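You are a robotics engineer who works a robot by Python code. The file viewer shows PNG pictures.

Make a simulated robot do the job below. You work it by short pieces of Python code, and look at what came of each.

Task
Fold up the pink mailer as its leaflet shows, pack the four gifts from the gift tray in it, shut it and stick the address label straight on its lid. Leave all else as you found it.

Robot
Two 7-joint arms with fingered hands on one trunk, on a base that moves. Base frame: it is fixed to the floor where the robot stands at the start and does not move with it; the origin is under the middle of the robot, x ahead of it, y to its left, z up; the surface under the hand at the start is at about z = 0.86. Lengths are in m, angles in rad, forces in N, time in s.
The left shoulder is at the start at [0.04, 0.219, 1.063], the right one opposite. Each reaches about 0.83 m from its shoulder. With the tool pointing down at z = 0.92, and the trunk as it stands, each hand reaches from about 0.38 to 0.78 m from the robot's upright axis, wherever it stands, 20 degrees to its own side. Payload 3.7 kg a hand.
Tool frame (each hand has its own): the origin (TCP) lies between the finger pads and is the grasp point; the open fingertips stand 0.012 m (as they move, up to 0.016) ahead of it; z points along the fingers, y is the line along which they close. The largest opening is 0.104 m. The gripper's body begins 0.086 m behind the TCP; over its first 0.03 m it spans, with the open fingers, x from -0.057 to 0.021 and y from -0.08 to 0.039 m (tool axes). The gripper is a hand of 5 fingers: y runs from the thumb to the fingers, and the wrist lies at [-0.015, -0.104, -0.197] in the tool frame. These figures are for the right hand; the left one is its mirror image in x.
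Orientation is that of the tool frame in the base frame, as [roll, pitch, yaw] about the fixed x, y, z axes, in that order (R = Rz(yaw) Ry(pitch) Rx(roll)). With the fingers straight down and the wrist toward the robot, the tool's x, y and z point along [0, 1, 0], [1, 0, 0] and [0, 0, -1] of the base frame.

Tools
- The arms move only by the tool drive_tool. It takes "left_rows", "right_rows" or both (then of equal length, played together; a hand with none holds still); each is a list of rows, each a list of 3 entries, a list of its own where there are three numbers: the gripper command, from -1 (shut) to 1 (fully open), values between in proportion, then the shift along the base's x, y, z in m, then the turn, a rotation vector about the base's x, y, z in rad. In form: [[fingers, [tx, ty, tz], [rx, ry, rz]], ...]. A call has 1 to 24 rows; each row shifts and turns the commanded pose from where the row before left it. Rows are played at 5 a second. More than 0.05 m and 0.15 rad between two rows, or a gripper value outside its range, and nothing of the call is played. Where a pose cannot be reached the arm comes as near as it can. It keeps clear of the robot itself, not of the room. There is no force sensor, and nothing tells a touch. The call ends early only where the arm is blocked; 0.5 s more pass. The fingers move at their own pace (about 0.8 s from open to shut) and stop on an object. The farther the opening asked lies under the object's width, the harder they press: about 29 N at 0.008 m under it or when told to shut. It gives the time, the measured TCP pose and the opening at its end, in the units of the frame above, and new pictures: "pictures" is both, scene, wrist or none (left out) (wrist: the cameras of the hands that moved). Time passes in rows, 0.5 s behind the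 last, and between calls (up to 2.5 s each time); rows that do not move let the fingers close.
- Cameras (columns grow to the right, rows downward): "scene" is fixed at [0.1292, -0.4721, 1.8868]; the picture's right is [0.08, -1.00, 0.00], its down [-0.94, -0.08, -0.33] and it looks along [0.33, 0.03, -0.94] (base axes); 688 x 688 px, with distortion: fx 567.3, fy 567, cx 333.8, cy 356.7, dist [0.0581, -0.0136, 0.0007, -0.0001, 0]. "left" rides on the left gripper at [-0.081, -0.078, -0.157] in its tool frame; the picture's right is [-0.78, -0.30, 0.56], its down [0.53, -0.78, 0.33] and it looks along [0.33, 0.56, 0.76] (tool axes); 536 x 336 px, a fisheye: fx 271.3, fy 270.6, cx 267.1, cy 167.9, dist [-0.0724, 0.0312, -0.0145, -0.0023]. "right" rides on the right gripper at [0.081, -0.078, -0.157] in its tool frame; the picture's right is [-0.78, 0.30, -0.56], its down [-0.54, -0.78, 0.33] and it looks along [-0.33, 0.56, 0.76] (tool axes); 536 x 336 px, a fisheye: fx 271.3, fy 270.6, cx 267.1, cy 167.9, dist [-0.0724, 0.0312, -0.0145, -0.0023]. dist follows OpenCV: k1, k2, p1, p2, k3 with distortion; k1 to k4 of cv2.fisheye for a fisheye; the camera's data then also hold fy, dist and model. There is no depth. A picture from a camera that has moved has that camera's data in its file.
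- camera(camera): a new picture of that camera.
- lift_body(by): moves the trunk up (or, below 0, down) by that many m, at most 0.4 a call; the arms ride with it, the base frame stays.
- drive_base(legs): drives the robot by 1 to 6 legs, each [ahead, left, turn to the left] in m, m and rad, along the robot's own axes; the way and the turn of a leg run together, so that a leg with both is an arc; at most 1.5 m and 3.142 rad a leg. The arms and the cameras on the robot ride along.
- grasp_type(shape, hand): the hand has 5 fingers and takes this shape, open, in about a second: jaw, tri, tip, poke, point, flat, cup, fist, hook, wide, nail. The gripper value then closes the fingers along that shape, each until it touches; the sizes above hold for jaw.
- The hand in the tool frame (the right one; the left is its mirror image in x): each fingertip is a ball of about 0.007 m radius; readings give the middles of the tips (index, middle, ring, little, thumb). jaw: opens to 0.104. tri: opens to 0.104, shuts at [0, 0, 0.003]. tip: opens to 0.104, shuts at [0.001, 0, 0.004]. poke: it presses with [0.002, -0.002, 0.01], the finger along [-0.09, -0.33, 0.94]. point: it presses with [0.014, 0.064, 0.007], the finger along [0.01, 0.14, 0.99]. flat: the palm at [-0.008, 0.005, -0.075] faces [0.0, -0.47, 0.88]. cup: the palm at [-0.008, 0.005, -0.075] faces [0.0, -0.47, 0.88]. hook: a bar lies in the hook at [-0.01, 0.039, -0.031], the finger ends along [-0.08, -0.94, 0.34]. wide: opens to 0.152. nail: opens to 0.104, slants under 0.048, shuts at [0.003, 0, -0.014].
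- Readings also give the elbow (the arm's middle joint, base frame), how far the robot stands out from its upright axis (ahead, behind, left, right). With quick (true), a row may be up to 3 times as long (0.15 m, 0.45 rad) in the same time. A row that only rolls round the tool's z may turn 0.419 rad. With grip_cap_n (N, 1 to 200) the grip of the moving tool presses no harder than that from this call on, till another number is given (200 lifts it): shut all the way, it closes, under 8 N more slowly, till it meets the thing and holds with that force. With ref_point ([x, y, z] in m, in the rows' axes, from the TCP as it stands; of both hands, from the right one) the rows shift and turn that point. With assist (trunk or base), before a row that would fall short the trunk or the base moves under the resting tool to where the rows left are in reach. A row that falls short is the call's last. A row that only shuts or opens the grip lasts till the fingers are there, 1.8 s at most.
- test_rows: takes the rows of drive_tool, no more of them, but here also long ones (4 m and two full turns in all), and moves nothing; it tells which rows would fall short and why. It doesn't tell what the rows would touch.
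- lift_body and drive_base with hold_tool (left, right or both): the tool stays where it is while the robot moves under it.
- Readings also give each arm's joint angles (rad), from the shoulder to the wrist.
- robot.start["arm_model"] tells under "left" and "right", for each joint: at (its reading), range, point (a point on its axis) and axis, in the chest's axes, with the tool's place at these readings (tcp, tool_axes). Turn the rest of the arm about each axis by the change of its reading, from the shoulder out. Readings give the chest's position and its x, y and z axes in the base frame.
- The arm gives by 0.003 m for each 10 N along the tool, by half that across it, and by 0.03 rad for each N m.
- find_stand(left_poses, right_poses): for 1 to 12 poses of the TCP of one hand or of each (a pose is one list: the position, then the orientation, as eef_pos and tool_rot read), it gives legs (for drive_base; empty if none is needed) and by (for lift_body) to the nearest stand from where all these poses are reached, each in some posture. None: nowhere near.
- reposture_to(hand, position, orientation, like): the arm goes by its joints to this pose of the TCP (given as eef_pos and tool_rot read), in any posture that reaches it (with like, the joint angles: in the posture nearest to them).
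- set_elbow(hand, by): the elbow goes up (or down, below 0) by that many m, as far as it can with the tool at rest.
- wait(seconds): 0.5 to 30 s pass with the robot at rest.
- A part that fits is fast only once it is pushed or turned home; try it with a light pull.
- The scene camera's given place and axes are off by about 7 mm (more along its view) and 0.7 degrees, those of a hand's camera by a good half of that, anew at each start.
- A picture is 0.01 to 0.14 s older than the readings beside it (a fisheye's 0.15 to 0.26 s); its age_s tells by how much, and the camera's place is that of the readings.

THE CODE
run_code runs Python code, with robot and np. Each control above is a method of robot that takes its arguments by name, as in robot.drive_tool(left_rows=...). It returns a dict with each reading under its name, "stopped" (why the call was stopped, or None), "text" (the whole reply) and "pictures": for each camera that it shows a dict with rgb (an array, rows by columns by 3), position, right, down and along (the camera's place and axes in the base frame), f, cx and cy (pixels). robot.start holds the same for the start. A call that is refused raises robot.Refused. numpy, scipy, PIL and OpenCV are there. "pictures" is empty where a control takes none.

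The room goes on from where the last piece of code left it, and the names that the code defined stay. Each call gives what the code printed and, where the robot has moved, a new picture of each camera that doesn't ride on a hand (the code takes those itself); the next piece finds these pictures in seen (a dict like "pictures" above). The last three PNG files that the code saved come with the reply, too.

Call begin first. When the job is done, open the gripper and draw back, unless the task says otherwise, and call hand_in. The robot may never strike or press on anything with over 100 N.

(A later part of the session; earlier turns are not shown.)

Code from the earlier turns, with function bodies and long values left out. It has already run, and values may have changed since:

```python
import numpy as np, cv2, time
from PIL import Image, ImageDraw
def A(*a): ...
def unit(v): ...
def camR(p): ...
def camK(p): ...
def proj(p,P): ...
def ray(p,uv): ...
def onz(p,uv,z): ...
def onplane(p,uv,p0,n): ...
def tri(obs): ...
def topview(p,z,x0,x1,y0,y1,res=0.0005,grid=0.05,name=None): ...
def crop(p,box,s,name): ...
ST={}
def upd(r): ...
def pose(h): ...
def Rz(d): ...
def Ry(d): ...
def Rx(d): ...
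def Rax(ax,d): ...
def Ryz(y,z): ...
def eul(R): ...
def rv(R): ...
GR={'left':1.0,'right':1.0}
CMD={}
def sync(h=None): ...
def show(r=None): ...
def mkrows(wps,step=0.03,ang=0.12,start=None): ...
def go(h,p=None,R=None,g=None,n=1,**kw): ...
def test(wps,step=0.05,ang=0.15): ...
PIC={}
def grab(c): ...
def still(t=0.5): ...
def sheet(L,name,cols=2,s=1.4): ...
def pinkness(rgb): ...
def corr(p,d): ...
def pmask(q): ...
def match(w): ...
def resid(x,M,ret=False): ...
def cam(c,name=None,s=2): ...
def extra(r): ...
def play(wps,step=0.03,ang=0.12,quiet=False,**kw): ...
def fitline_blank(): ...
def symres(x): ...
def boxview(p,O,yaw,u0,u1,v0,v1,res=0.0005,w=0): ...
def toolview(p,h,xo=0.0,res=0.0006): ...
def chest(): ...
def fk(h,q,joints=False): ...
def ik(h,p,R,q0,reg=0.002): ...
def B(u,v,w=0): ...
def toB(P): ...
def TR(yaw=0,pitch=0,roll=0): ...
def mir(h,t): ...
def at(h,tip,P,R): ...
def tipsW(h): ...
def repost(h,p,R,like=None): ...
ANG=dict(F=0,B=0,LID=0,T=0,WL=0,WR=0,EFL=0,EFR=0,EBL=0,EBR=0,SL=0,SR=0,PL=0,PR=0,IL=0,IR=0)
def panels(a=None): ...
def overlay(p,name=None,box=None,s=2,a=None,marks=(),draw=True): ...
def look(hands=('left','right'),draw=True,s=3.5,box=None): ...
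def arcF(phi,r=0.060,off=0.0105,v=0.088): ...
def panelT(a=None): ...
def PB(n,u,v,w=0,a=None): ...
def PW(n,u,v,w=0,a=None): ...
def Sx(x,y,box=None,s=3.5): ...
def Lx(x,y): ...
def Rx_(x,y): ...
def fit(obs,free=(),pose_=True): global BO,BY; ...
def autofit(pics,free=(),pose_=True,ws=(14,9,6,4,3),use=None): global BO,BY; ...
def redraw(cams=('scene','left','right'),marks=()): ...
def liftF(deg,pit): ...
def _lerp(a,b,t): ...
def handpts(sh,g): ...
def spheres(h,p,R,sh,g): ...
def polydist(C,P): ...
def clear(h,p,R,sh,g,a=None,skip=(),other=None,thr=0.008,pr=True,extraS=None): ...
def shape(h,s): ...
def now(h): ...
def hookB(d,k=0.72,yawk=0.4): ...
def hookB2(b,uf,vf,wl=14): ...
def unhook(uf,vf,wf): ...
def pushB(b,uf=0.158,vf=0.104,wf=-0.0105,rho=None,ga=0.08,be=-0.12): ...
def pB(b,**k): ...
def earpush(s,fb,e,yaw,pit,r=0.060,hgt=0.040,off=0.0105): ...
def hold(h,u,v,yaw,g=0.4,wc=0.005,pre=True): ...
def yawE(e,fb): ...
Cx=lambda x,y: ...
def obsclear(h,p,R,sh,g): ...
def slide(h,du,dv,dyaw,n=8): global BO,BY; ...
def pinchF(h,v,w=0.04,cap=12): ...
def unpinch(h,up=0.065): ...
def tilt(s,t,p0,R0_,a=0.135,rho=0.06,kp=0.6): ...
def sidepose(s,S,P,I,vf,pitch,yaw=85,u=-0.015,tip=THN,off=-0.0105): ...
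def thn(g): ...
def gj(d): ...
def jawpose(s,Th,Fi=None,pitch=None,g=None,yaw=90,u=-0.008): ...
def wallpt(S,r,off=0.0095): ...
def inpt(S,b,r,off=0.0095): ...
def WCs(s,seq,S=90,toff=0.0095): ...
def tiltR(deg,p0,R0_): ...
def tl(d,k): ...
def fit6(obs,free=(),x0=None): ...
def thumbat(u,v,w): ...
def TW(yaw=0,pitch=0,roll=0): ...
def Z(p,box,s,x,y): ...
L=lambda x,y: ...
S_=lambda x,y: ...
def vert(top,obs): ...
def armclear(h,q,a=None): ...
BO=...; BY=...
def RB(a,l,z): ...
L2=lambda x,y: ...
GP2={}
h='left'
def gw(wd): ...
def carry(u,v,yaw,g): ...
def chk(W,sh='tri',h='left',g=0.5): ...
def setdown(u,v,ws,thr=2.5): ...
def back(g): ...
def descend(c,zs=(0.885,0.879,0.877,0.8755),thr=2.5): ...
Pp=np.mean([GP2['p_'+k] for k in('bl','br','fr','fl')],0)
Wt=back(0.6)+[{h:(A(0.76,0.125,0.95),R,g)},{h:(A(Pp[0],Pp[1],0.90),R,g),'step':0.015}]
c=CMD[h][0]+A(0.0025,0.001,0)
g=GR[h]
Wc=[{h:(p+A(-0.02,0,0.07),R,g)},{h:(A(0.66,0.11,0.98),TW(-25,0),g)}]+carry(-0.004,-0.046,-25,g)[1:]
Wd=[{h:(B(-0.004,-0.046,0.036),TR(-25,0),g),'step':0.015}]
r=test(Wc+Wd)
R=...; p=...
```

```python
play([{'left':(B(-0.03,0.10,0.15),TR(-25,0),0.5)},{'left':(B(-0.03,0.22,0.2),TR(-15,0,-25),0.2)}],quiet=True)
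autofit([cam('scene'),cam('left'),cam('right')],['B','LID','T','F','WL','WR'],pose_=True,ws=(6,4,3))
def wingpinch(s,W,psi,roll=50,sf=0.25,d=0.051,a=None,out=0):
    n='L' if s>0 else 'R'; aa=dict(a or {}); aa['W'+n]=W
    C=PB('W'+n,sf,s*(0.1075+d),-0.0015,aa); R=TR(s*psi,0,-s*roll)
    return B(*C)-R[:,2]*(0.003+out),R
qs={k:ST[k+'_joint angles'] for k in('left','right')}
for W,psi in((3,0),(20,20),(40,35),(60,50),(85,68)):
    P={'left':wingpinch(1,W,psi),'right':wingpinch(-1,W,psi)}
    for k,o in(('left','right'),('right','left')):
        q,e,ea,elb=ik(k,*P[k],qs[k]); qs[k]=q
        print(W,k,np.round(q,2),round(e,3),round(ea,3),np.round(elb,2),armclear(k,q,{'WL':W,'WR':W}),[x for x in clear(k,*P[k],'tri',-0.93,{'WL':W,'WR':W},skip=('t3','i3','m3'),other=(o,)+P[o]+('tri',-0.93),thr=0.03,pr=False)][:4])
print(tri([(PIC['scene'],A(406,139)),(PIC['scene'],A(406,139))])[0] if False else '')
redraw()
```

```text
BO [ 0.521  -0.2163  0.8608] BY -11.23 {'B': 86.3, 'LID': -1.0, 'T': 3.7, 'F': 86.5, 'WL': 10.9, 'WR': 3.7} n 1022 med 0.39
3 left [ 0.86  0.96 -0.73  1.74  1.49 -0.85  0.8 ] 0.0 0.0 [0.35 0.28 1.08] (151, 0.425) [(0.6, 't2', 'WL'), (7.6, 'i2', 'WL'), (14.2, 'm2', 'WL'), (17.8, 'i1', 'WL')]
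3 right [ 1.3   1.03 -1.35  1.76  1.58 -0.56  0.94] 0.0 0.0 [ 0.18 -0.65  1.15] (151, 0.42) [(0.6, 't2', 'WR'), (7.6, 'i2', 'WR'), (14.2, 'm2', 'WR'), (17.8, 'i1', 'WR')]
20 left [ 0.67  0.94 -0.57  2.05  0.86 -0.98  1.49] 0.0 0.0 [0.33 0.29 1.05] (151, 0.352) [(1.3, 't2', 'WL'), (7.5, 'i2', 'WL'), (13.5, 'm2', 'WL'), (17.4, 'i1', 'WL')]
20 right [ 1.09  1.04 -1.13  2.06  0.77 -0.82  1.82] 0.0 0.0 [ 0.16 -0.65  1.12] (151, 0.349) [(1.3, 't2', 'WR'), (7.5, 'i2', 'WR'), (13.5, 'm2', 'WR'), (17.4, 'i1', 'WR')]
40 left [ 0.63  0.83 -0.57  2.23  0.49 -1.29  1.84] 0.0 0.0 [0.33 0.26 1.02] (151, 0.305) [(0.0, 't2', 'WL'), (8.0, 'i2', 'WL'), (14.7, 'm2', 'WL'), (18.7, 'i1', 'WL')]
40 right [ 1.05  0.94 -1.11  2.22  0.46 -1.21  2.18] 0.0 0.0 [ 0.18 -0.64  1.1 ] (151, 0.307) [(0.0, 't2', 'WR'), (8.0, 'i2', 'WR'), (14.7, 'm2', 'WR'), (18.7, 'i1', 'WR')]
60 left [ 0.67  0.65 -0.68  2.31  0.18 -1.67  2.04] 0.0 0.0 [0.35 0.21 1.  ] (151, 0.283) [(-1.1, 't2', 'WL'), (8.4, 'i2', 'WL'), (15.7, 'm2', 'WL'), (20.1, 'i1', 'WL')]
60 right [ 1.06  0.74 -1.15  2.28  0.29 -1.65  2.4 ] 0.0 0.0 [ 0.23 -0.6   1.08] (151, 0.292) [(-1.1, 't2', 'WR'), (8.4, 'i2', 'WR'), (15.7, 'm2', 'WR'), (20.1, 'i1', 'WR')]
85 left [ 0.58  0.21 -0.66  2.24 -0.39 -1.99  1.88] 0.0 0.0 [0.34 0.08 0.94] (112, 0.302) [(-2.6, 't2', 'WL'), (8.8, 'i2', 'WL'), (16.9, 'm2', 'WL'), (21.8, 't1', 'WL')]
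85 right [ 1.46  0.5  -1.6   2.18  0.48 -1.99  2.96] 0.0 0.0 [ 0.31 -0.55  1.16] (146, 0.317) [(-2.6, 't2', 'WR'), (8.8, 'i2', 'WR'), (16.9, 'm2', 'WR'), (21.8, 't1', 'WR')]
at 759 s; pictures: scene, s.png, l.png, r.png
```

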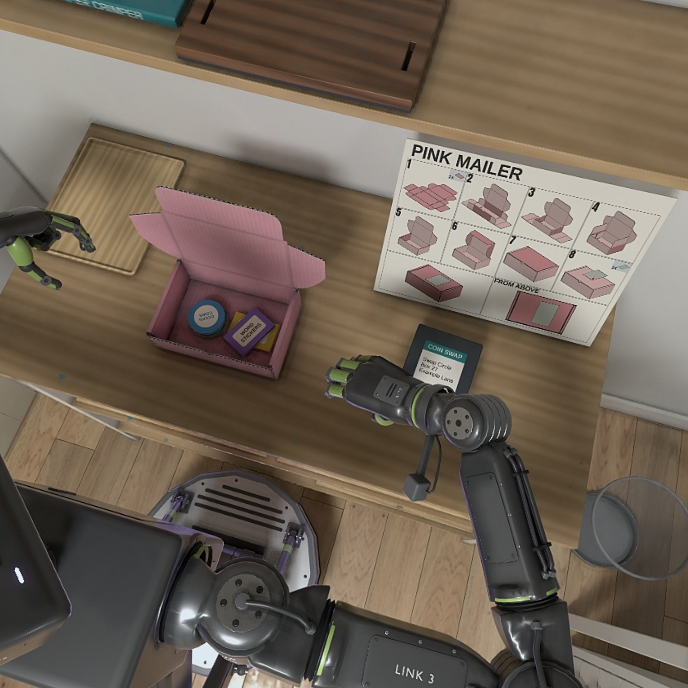

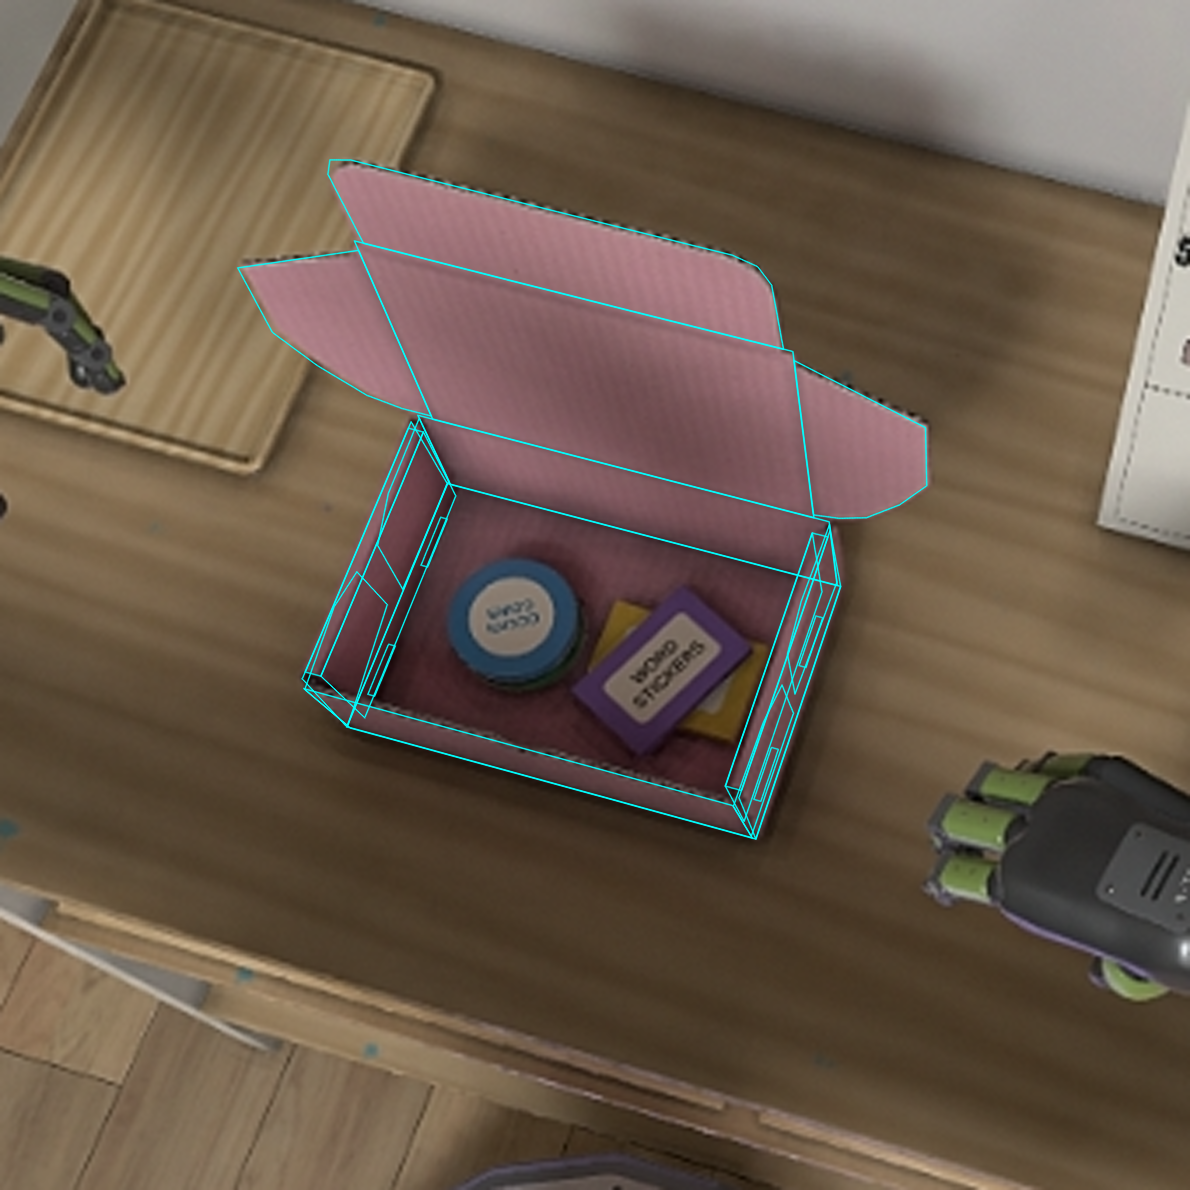

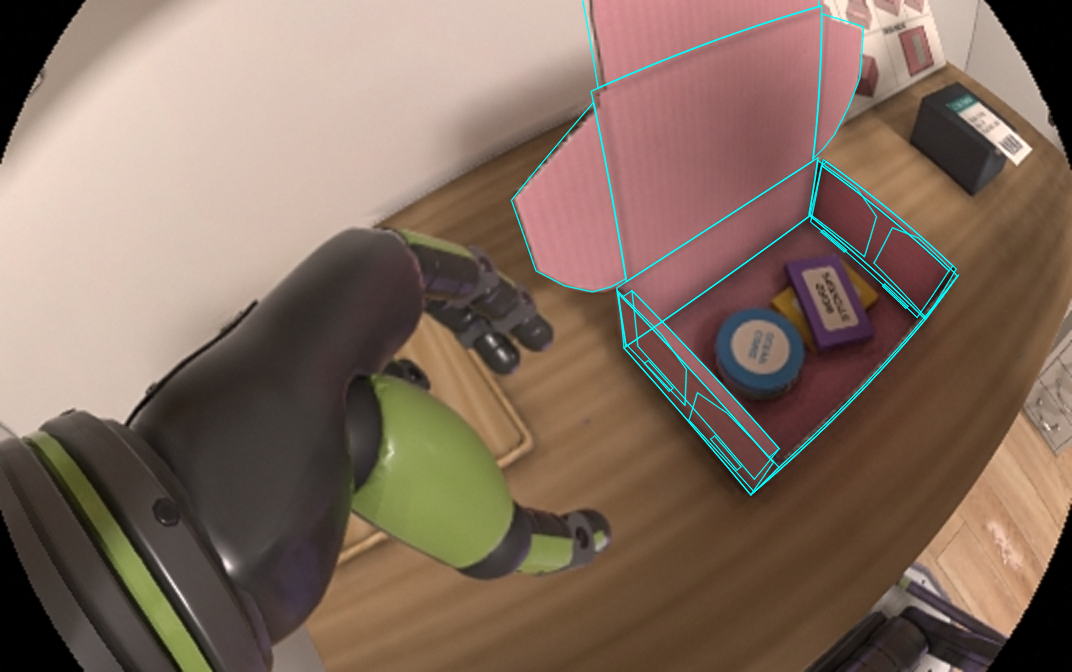

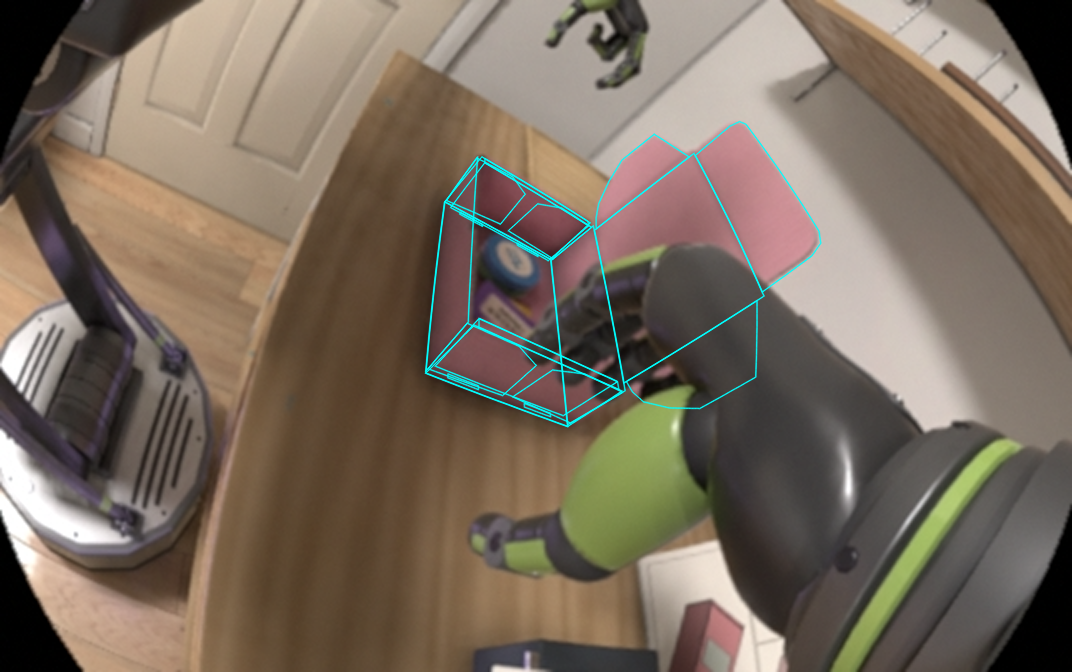

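```python
shape('right','tri'); sync()
ANG.update(WL=9,WR=2,T=2)
def both(f,g,**k): return dict({'left':f(1)+(g,),'right':f(-1)+(g,)},**k)
W0={1:9,-1:2}
g=-0.3
Wt=[{'left':(B(0.0,0.24,0.24),TR(0,0,-45),g),'right':(B(-0.02,-0.25,0.24),TR(20,5,30),g)},
    both(lambda s:wingpinch(s,W0[s],3,out=0.06),g), both(lambda s:wingpinch(s,W0[s],3,out=0.0),g,step=0.01)]
def chk2(W,sh,a=None,skip=()):
    rows,poses=mkrows(W,0.02,0.12); q={k:ST[k+'_joint angles'] for k in poses}; res={k:[] for k in poses}
    for i in range(len(next(iter(poses.values())))):
        for k in poses:
            o='right' if k=='left' else 'left'; ot=(o,)+poses[o][i][:2]+(sh,poses[o][i][2]) if o in poses else now(o)
            p_,R_,g_=poses[k][i]; q[k],e,ea,elb=ik(k,p_,R_,q[k]); c_=[x for x in clear(k,p_,R_,sh,g_,a,skip,other=ot,thr=0.04,pr=False)]
            res[k].append((c_[0] if c_ else (40,'',''),armclear(k,q[k],a)[0],round(e+ea/3,3),round(elb[2],2),min(x[2] for x in obsclear(k,p_,R_,sh,g_))))
    for k,w in res.items(): print(k,'hand',min(x[0] for x in w),'arm',min(x[1] for x in w),'err',max(x[2] for x in w),'elbow z',min(x[3] for x in w),'printer',min(x[4] for x in w))
chk2(Wt,'tri'); r=test(Wt)
if 'every row' in r['text']:
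    play(Wt); look()
    for k in('left','right'): print(np.round(toB(tipsW(k))[[0,1,4]],4))
```

```text
left hand (14.9, 't3', 'WL') arm 151 err 0.0 elbow z 1.09 printer 505
right hand (15.4, 't3', 'WR') arm 151 err 0.0 elbow z 1.15 printer 114
every row is in reach
left fingertips at the last pose, as now bent (base frame): [[0.673, -0.089, 1.039], [0.674, -0.078, 1.026], [0.637, -0.016, 1.052], [0.638, -0.005, 1.048], [0.597, -0.072, 1.034]]
right fingertips at the last pose, as now bent (base frame): [[0.639, -0.399, 1.038], [0.636, -0.409, 1.024], [0.559, -0.447, 1.05], [0.555, -0.458, 1.045], [0.523, -0.376, 1.032]]
L [ 0.6353 -0.0758  1.0355] [-179.8   50.    81.8] open 0.0362  err [ 1.4 -0.6 -0.3] ang 0.2 q [ 0.89  1.02 -0.79  1.8   1.44 -0.78  0.92] elb [0.34 0.29 1.09]
R [ 0.5803 -0.3942  1.0333] [-179.7  -49.7   75.5] open 0.0329  err [ 2.8 -2.7 -2. ] ang 0.4 q [ 1.36  1.04 -1.43  1.8   1.45 -0.53  1.12] elb [ 0.18 -0.66  1.16]
t 767.2 stopped None
[[0.1111 0.1537 0.1782]
 [0.1103 0.1641 0.1655]
 [0.059  0.1566 0.1726]]
[[ 0.1183 -0.1546  0.1768]
 [ 0.1173 -0.1668  0.1628]
 [ 0.0668 -0.16    0.1701]]
at 767 s; pictures: scene, s.png, l.png, r.png
```

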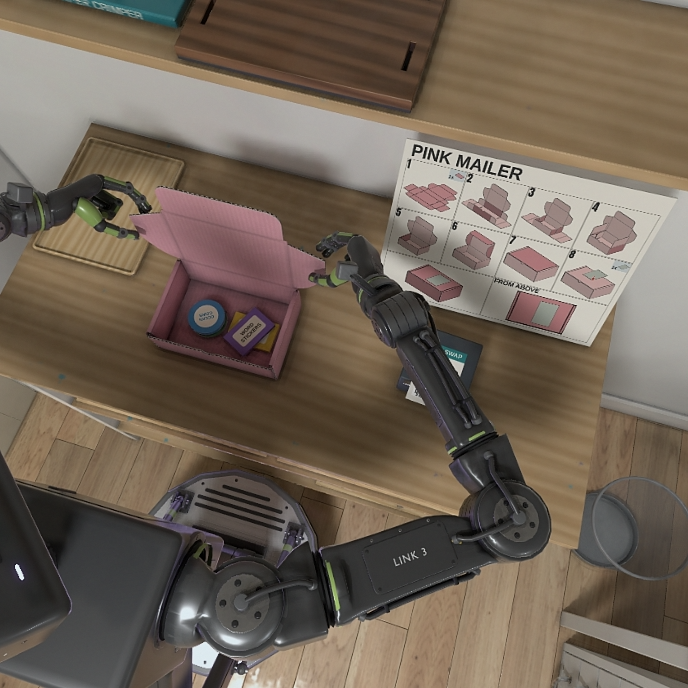

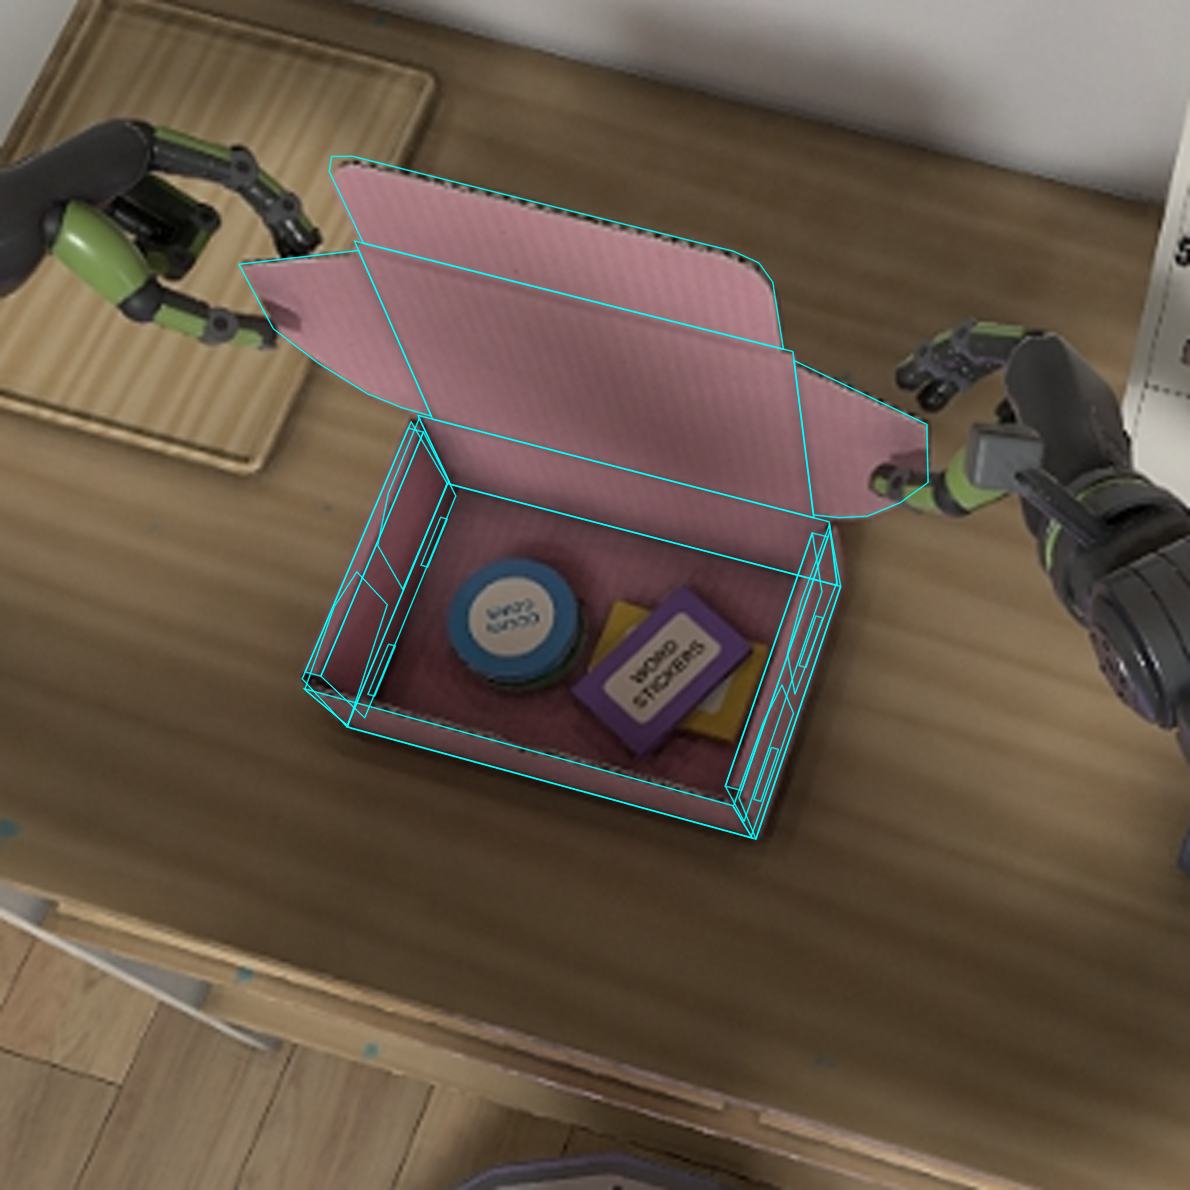

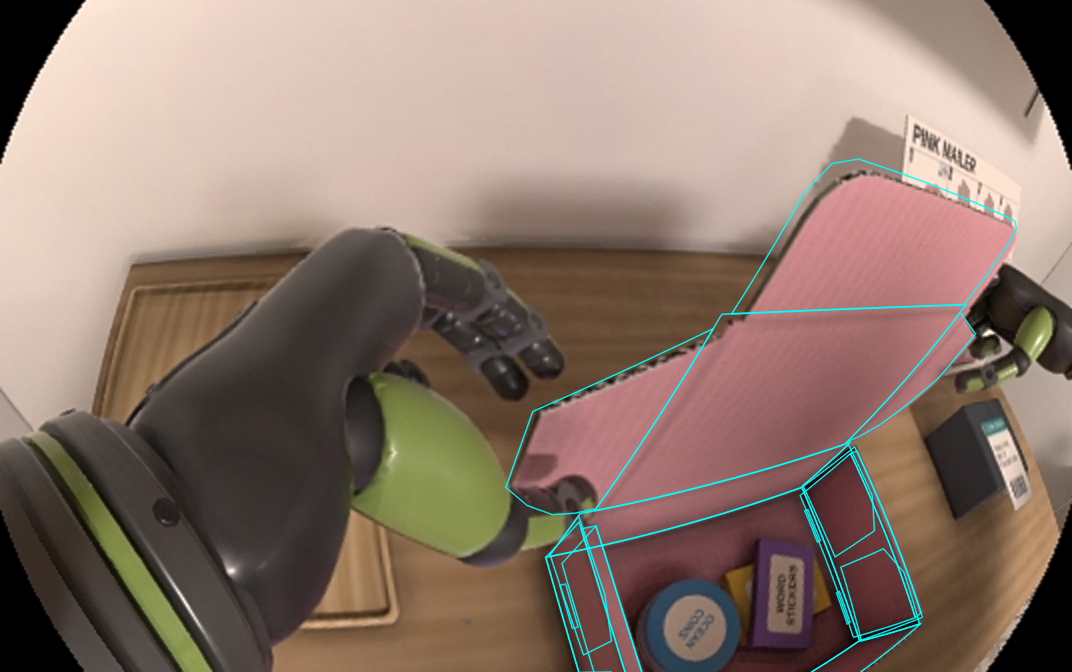

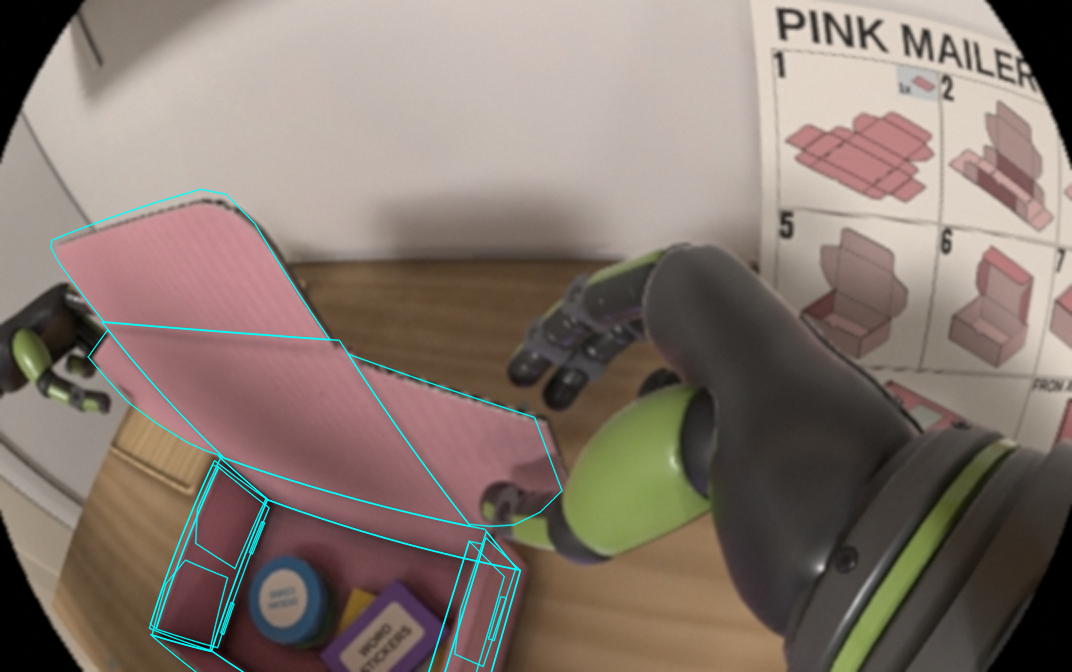

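```python
import inspect
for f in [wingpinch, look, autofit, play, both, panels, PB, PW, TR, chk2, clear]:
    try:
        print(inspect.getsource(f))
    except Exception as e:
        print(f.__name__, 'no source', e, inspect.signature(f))
print(ANG, BO, BY)
show()
```

```text
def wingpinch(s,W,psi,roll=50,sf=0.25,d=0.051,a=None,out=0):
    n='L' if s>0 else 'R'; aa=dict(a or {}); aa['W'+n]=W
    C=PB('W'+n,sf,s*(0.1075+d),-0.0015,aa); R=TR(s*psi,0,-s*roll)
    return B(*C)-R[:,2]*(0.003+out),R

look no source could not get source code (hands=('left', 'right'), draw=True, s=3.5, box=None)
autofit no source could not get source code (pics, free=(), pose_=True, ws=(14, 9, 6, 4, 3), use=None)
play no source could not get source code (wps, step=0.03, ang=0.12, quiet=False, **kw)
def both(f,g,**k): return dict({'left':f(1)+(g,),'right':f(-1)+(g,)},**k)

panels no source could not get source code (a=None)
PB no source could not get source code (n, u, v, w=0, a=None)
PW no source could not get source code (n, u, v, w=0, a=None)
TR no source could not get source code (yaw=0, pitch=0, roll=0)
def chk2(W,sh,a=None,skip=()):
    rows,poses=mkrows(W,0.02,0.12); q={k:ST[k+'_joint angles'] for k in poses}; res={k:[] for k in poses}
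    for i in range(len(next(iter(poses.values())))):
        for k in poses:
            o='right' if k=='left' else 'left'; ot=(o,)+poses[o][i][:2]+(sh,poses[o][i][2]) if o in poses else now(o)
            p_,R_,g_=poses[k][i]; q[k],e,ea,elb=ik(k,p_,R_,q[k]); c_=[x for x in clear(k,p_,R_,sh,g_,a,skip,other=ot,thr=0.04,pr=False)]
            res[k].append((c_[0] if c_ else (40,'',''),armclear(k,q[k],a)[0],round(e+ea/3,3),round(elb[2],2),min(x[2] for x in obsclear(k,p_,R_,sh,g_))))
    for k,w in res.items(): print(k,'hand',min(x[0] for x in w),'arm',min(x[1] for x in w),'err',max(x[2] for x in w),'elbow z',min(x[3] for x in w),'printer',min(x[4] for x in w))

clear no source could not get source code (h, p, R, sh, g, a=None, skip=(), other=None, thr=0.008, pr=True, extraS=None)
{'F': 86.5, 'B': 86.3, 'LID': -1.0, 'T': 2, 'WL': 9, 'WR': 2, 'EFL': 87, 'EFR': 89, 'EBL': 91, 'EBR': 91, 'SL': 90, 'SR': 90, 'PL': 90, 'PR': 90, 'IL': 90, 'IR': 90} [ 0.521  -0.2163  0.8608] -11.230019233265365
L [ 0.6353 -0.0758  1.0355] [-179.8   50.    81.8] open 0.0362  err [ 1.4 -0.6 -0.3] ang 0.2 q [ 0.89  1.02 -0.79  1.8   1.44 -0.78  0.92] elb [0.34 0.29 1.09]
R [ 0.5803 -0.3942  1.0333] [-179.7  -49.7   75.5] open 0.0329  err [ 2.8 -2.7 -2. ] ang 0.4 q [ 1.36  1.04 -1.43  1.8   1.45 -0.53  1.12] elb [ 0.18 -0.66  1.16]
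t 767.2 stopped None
at 767 s; pictures: none, as the robot has not moved
```

```python
look()
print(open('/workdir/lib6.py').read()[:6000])
```

```text
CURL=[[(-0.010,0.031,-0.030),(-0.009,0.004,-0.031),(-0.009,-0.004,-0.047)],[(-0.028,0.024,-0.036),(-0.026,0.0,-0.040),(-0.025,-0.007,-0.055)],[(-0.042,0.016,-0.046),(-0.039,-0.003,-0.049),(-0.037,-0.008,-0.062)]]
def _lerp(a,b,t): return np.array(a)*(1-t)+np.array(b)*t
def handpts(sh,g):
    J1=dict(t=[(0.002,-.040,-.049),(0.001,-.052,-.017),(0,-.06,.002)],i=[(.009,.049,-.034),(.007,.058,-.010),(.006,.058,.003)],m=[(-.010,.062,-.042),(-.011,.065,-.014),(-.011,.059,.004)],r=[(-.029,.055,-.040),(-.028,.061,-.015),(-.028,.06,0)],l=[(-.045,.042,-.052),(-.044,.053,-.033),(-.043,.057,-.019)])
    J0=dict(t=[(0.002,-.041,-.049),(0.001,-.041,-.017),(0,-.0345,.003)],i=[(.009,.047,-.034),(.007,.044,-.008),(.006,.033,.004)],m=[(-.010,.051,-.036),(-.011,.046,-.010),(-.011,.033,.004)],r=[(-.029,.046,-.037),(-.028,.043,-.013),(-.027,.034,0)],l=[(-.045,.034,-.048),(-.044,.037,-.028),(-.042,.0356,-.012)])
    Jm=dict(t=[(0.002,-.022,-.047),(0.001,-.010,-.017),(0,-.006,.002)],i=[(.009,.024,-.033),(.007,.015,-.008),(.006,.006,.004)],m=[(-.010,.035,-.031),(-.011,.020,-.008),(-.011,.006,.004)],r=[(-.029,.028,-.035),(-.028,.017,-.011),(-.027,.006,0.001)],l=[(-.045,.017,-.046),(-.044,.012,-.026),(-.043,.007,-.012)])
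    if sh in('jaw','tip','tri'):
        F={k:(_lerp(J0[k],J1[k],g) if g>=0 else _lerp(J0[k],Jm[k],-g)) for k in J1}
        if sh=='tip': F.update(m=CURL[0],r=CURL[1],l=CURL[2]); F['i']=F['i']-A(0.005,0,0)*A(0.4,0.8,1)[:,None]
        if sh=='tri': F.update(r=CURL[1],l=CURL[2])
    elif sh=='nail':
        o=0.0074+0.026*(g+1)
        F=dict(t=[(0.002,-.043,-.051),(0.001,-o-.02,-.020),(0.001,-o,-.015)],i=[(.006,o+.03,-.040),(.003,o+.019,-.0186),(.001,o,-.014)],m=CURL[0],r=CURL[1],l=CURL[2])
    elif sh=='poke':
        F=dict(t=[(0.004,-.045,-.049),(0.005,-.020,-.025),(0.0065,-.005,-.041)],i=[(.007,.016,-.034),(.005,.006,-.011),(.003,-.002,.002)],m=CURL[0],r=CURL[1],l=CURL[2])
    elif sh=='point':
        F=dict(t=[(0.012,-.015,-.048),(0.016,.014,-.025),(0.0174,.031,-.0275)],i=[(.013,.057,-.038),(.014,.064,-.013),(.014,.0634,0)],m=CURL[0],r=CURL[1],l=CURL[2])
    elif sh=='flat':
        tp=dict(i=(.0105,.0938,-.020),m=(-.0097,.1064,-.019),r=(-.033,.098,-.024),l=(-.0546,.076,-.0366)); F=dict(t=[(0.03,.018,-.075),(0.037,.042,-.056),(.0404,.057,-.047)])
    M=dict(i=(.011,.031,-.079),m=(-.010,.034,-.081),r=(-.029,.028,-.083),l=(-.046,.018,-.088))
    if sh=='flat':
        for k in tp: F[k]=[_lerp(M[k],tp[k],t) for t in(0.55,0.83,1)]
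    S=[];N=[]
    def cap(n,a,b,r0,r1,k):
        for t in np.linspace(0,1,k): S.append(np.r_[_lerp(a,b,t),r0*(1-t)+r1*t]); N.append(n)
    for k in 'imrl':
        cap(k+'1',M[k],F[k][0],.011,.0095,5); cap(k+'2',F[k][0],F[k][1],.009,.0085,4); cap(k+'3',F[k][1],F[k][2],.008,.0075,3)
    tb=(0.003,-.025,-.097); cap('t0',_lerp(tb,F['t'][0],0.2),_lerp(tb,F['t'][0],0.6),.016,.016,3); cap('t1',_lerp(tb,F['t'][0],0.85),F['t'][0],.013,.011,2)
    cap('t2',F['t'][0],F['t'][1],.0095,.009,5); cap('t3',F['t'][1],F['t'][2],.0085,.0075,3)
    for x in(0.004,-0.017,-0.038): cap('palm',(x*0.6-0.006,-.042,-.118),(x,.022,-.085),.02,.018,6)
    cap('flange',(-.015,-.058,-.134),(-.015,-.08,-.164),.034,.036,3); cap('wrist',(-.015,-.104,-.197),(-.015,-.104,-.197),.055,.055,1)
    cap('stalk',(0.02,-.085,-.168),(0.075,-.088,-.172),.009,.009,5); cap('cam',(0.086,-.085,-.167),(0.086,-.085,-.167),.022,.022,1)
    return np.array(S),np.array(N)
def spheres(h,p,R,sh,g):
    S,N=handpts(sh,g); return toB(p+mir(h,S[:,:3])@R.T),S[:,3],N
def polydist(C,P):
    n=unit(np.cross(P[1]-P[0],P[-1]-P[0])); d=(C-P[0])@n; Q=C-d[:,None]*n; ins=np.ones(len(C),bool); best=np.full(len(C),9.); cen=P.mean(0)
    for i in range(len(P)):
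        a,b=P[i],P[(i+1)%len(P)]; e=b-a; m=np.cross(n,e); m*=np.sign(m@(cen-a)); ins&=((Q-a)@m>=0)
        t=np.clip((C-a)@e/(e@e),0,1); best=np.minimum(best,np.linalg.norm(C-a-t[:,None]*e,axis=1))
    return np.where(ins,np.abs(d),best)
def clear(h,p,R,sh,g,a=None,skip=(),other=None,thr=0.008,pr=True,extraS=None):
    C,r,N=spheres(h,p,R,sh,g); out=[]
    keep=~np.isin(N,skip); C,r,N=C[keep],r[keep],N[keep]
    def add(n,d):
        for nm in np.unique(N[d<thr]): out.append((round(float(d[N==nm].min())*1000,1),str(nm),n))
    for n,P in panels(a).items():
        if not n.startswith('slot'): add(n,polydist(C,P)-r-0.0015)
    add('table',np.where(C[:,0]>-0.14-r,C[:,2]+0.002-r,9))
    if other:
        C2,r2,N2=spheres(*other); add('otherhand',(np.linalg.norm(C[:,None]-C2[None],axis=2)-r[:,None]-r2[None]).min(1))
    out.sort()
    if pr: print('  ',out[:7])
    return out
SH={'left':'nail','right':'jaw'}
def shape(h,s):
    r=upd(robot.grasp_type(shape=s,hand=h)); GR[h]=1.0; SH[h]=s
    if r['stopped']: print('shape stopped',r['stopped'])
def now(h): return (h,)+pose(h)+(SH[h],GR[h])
at 767 s; pictures: s.png, l.png, r.png
```

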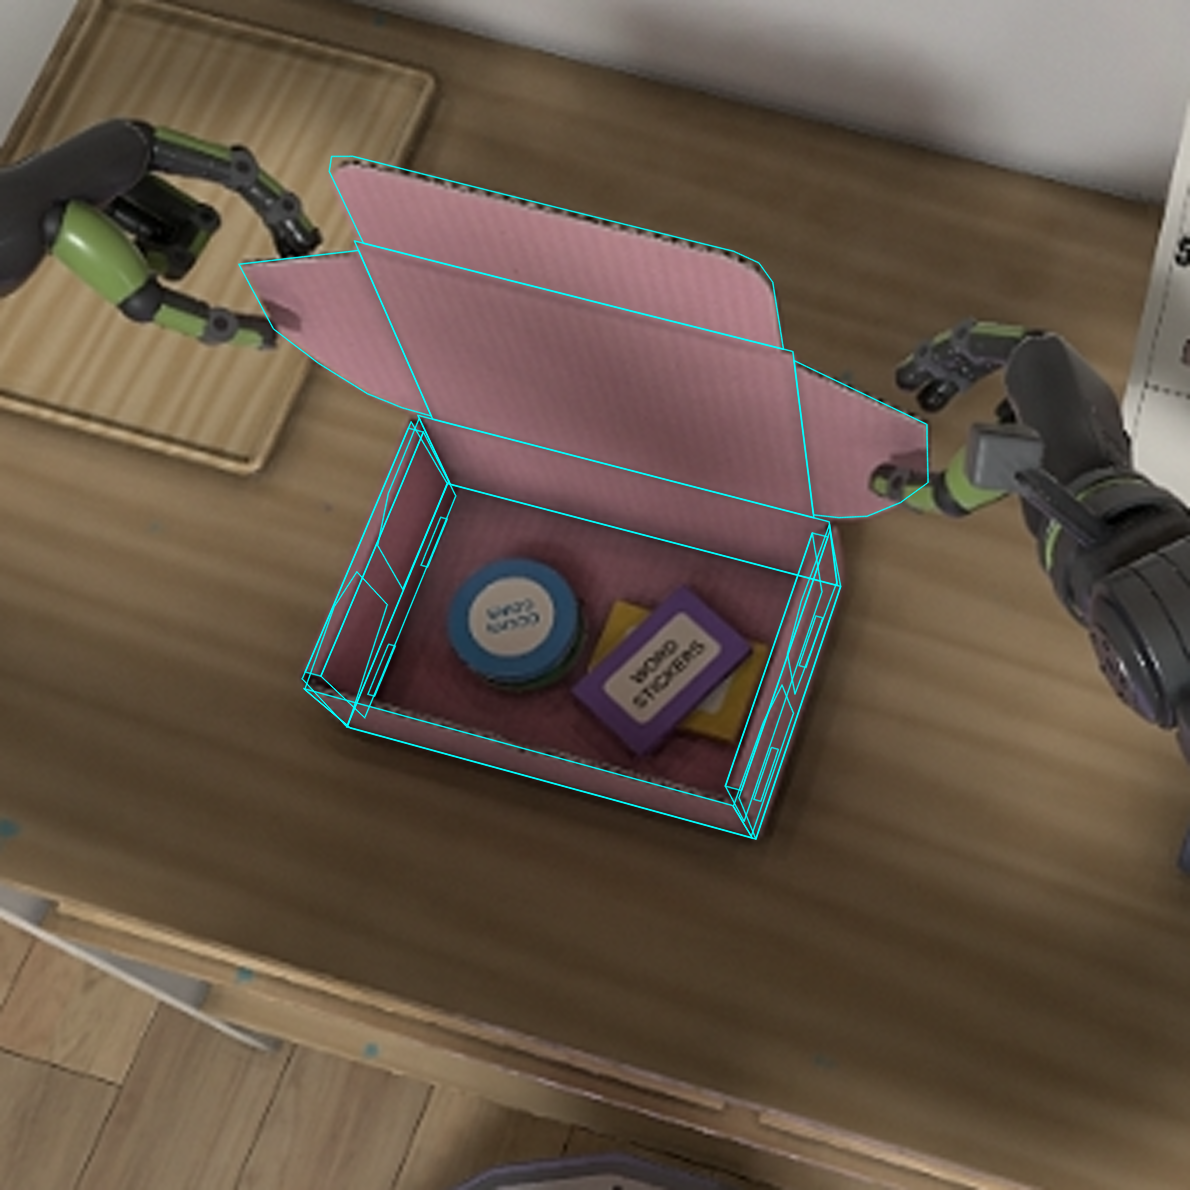

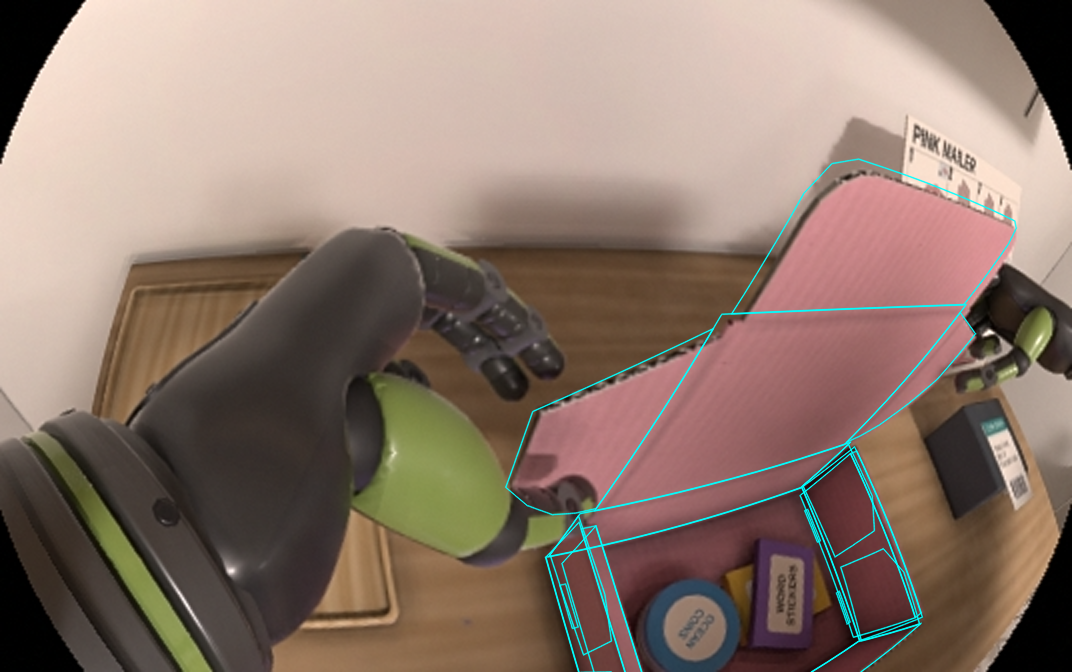

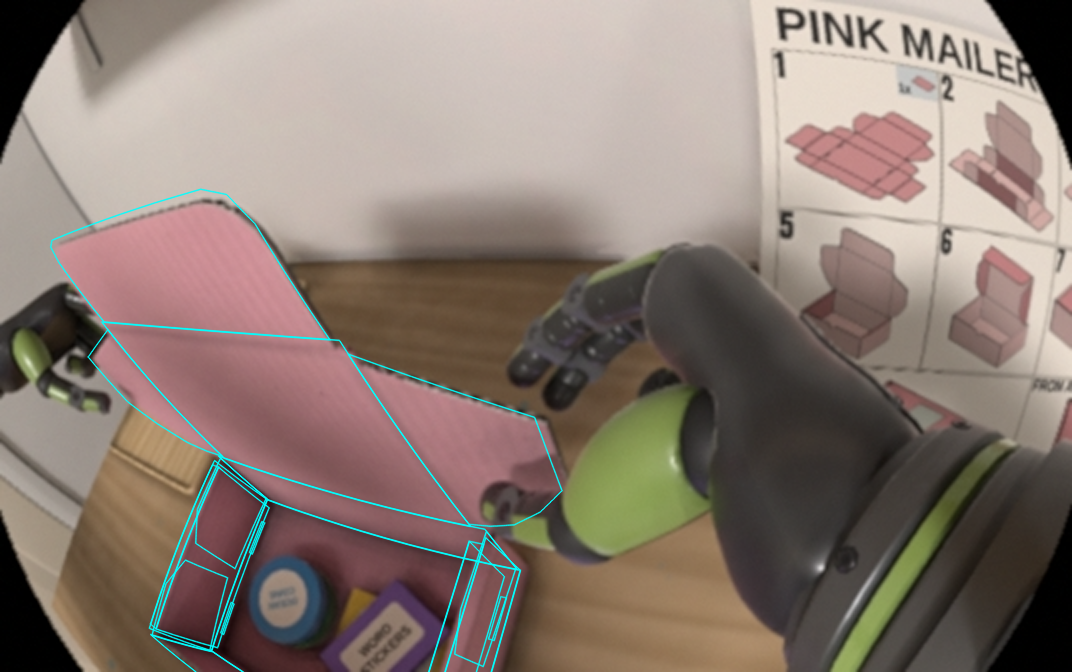

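```python
import glob
SAVE=(BO.copy(),BY,dict(ANG))
obs=[(Lx(536,411),'WL',(0.271,0.172)),(Lx(514,487),'WL',(0.219,0.172)),(Lx(747,321),'LID',(0.300,0.103)),(Lx(962,306),'LID',(0.300,-0.1075)),
     (Rx_(543,420),'WR',(0.271,-0.172)),(Rx_(340,342),'LID',(0.300,-0.103)),(Rx_(108,325),'LID',(0.300,0.1075))]
fit(obs,['LID','WL','WR'])
autofit([PIC['left'],PIC['right']],['LID','WL','WR','T'],ws=(6,4,3))
print(BO,BY,ANG)
look()
```

```text
BO [ 0.5081 -0.2185  0.8608] BY -10.72 {'LID': -5.8, 'WL': 3.3, 'WR': 1.8} res [2.1 1.4 3.5 2.7 0.9 0.8 2.8]
BO [ 0.5234 -0.2207  0.8608] BY -11.02 {'LID': 1.0, 'WL': 7.4, 'WR': 2.4, 'T': -0.4} n 345 med 0.58
[ 0.5234 -0.2207  0.8608] -11.019080269119378 {'F': 86.5, 'B': 86.3, 'LID': 1.0, 'T': -0.4, 'WL': 7.4, 'WR': 2.4, 'EFL': 87, 'EFR': 89, 'EBL': 91, 'EBR': 91, 'SL': 90, 'SR': 90, 'PL': 90, 'PR': 90, 'IL': 90, 'IR': 90}
at 767 s; pictures: s.png, l.png, r.png
```

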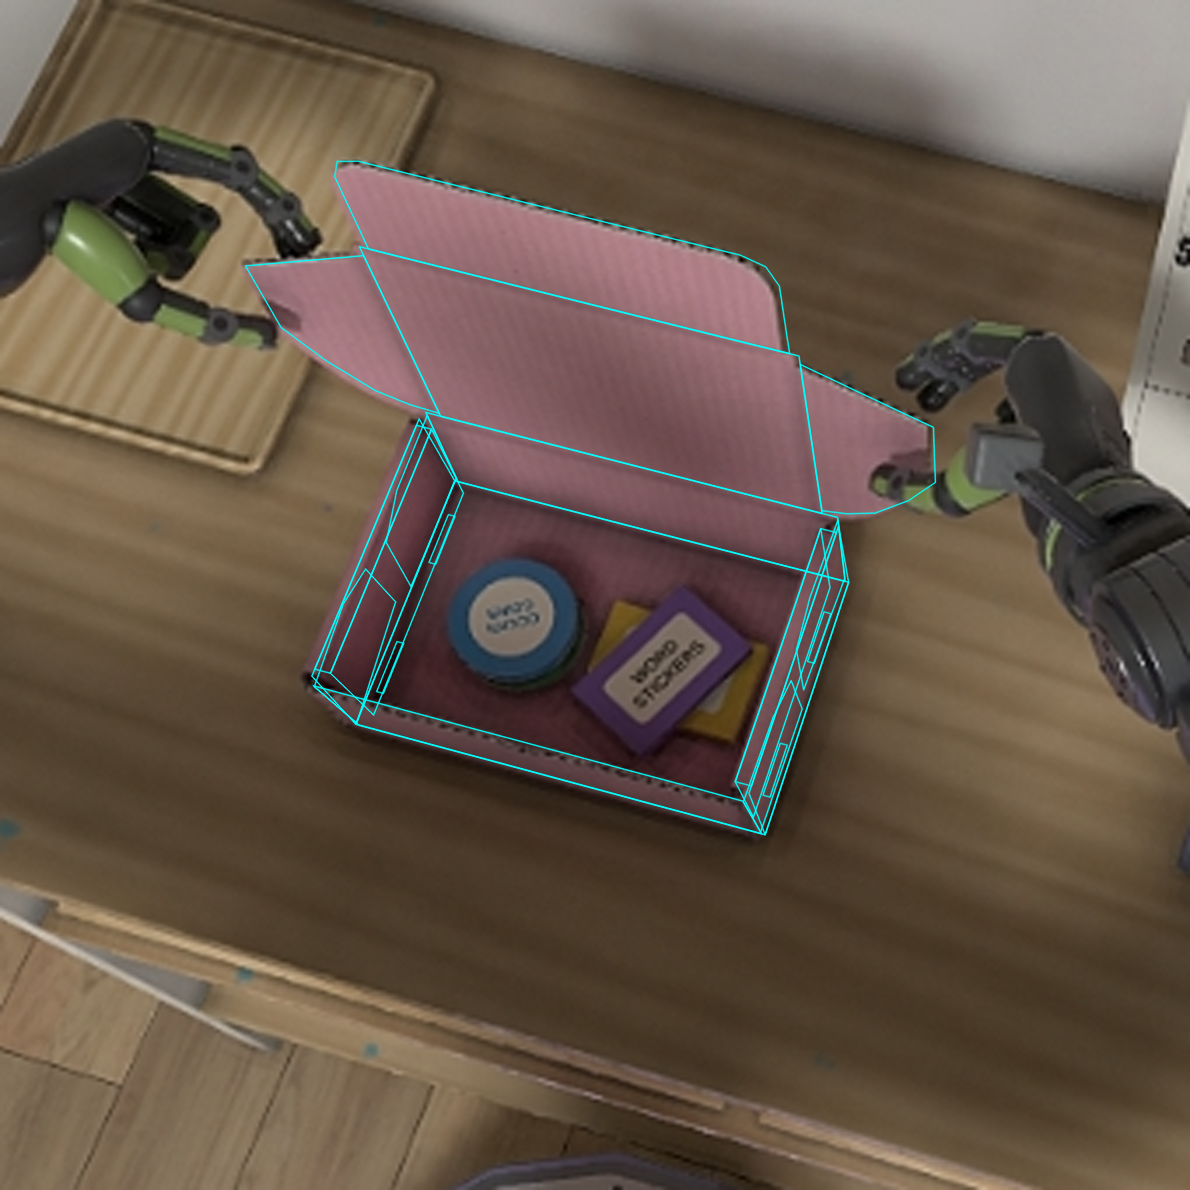

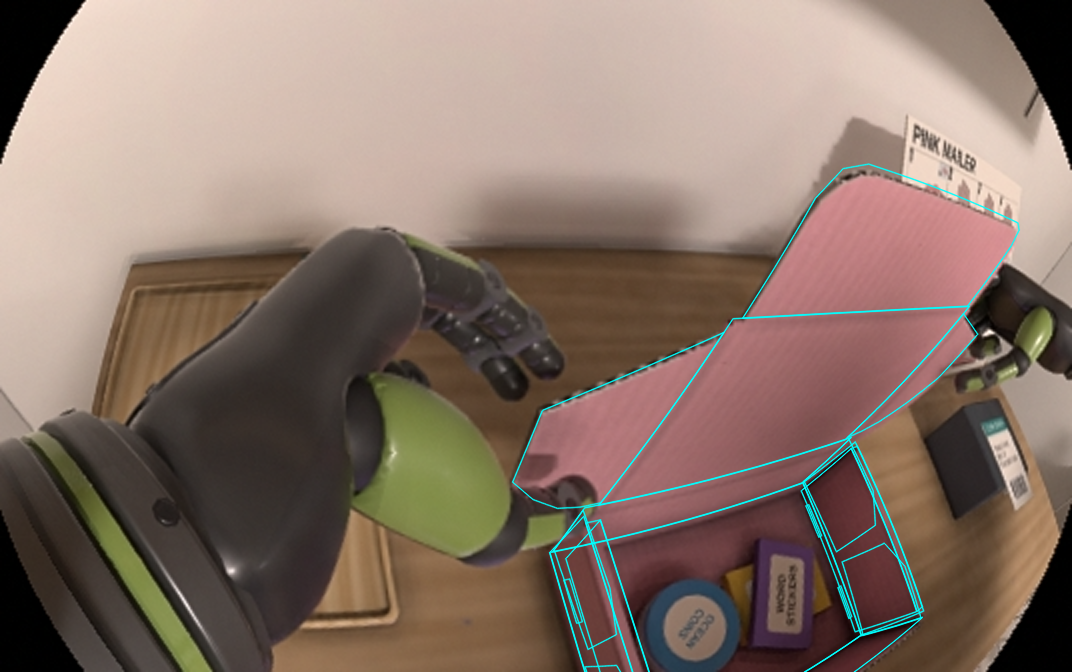

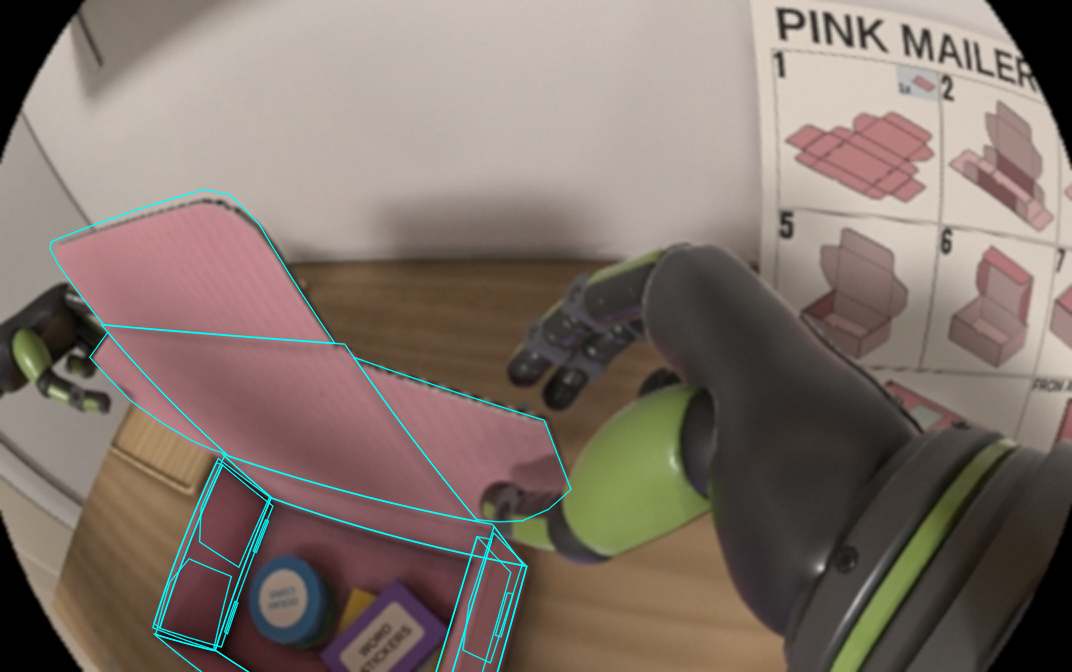

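```python
BO=A(0.5222,-0.2197,0.8608); BY=-11.05; ANG.update(LID=0.5,T=0.5,WL=7,WR=2.5)
W0={1:7,-1:2.5}
play([both(lambda s:wingpinch(s,W0[s],3,d=0.050),-0.3)],grip_cap_n=20)
play([both(lambda s:wingpinch(s,W0[s],3,d=0.050),-0.65,n=2),both(lambda s:wingpinch(s,W0[s],3,d=0.050),-1,n=3)],grip_cap_n=20)
for hh in ('left','right'): print(np.round(toB(tipsW(hh)),4))
look()
```

```text
L [ 0.6349 -0.0776  1.0357] [-180.    49.7   81.7] open 0.0362  err [1.1 1.3 0. ] ang 0.4 q [ 0.89  1.02 -0.79  1.8   1.42 -0.79  0.93] elb [0.34 0.29 1.09]
R [ 0.5791 -0.3941  1.0334] [-179.7  -49.7   76. ] open 0.0329  err [ 2.6 -1.  -2.1] ang 0.4 q [ 1.36  1.04 -1.43  1.79  1.48 -0.53  1.08] elb [ 0.17 -0.66  1.16]
t 768.0 stopped None
L [ 0.6348 -0.0781  1.0355] [180.   50.   81.5] open 0.0055  err [ 1.   0.8 -0.2] ang 0.4 q [ 0.89  1.01 -0.79  1.8   1.42 -0.78  0.93] elb [0.34 0.29 1.09]
R [ 0.5797 -0.3949  1.0359] [-179.7  -49.8   76. ] open 0.0064  err [ 3.2 -1.8  0.4] ang 0.4 q [ 1.36  1.04 -1.43  1.79  1.48 -0.53  1.08] elb [ 0.17 -0.66  1.16]
t 771.2 stopped None
[[0.0915 0.1534 0.1778]
 [0.0896 0.1665 0.1658]
 [0.0735 0.2234 0.1958]
 [0.0719 0.2348 0.1894]
 [0.0782 0.159  0.1744]]
[[ 0.0988 -0.1543  0.1784]
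 [ 0.0986 -0.1654  0.1666]
 [ 0.0831 -0.2266  0.198 ]
 [ 0.0812 -0.238   0.1924]
 [ 0.0873 -0.1597  0.175 ]]
at 771 s; pictures: scene, s.png, l.png, r.png
```

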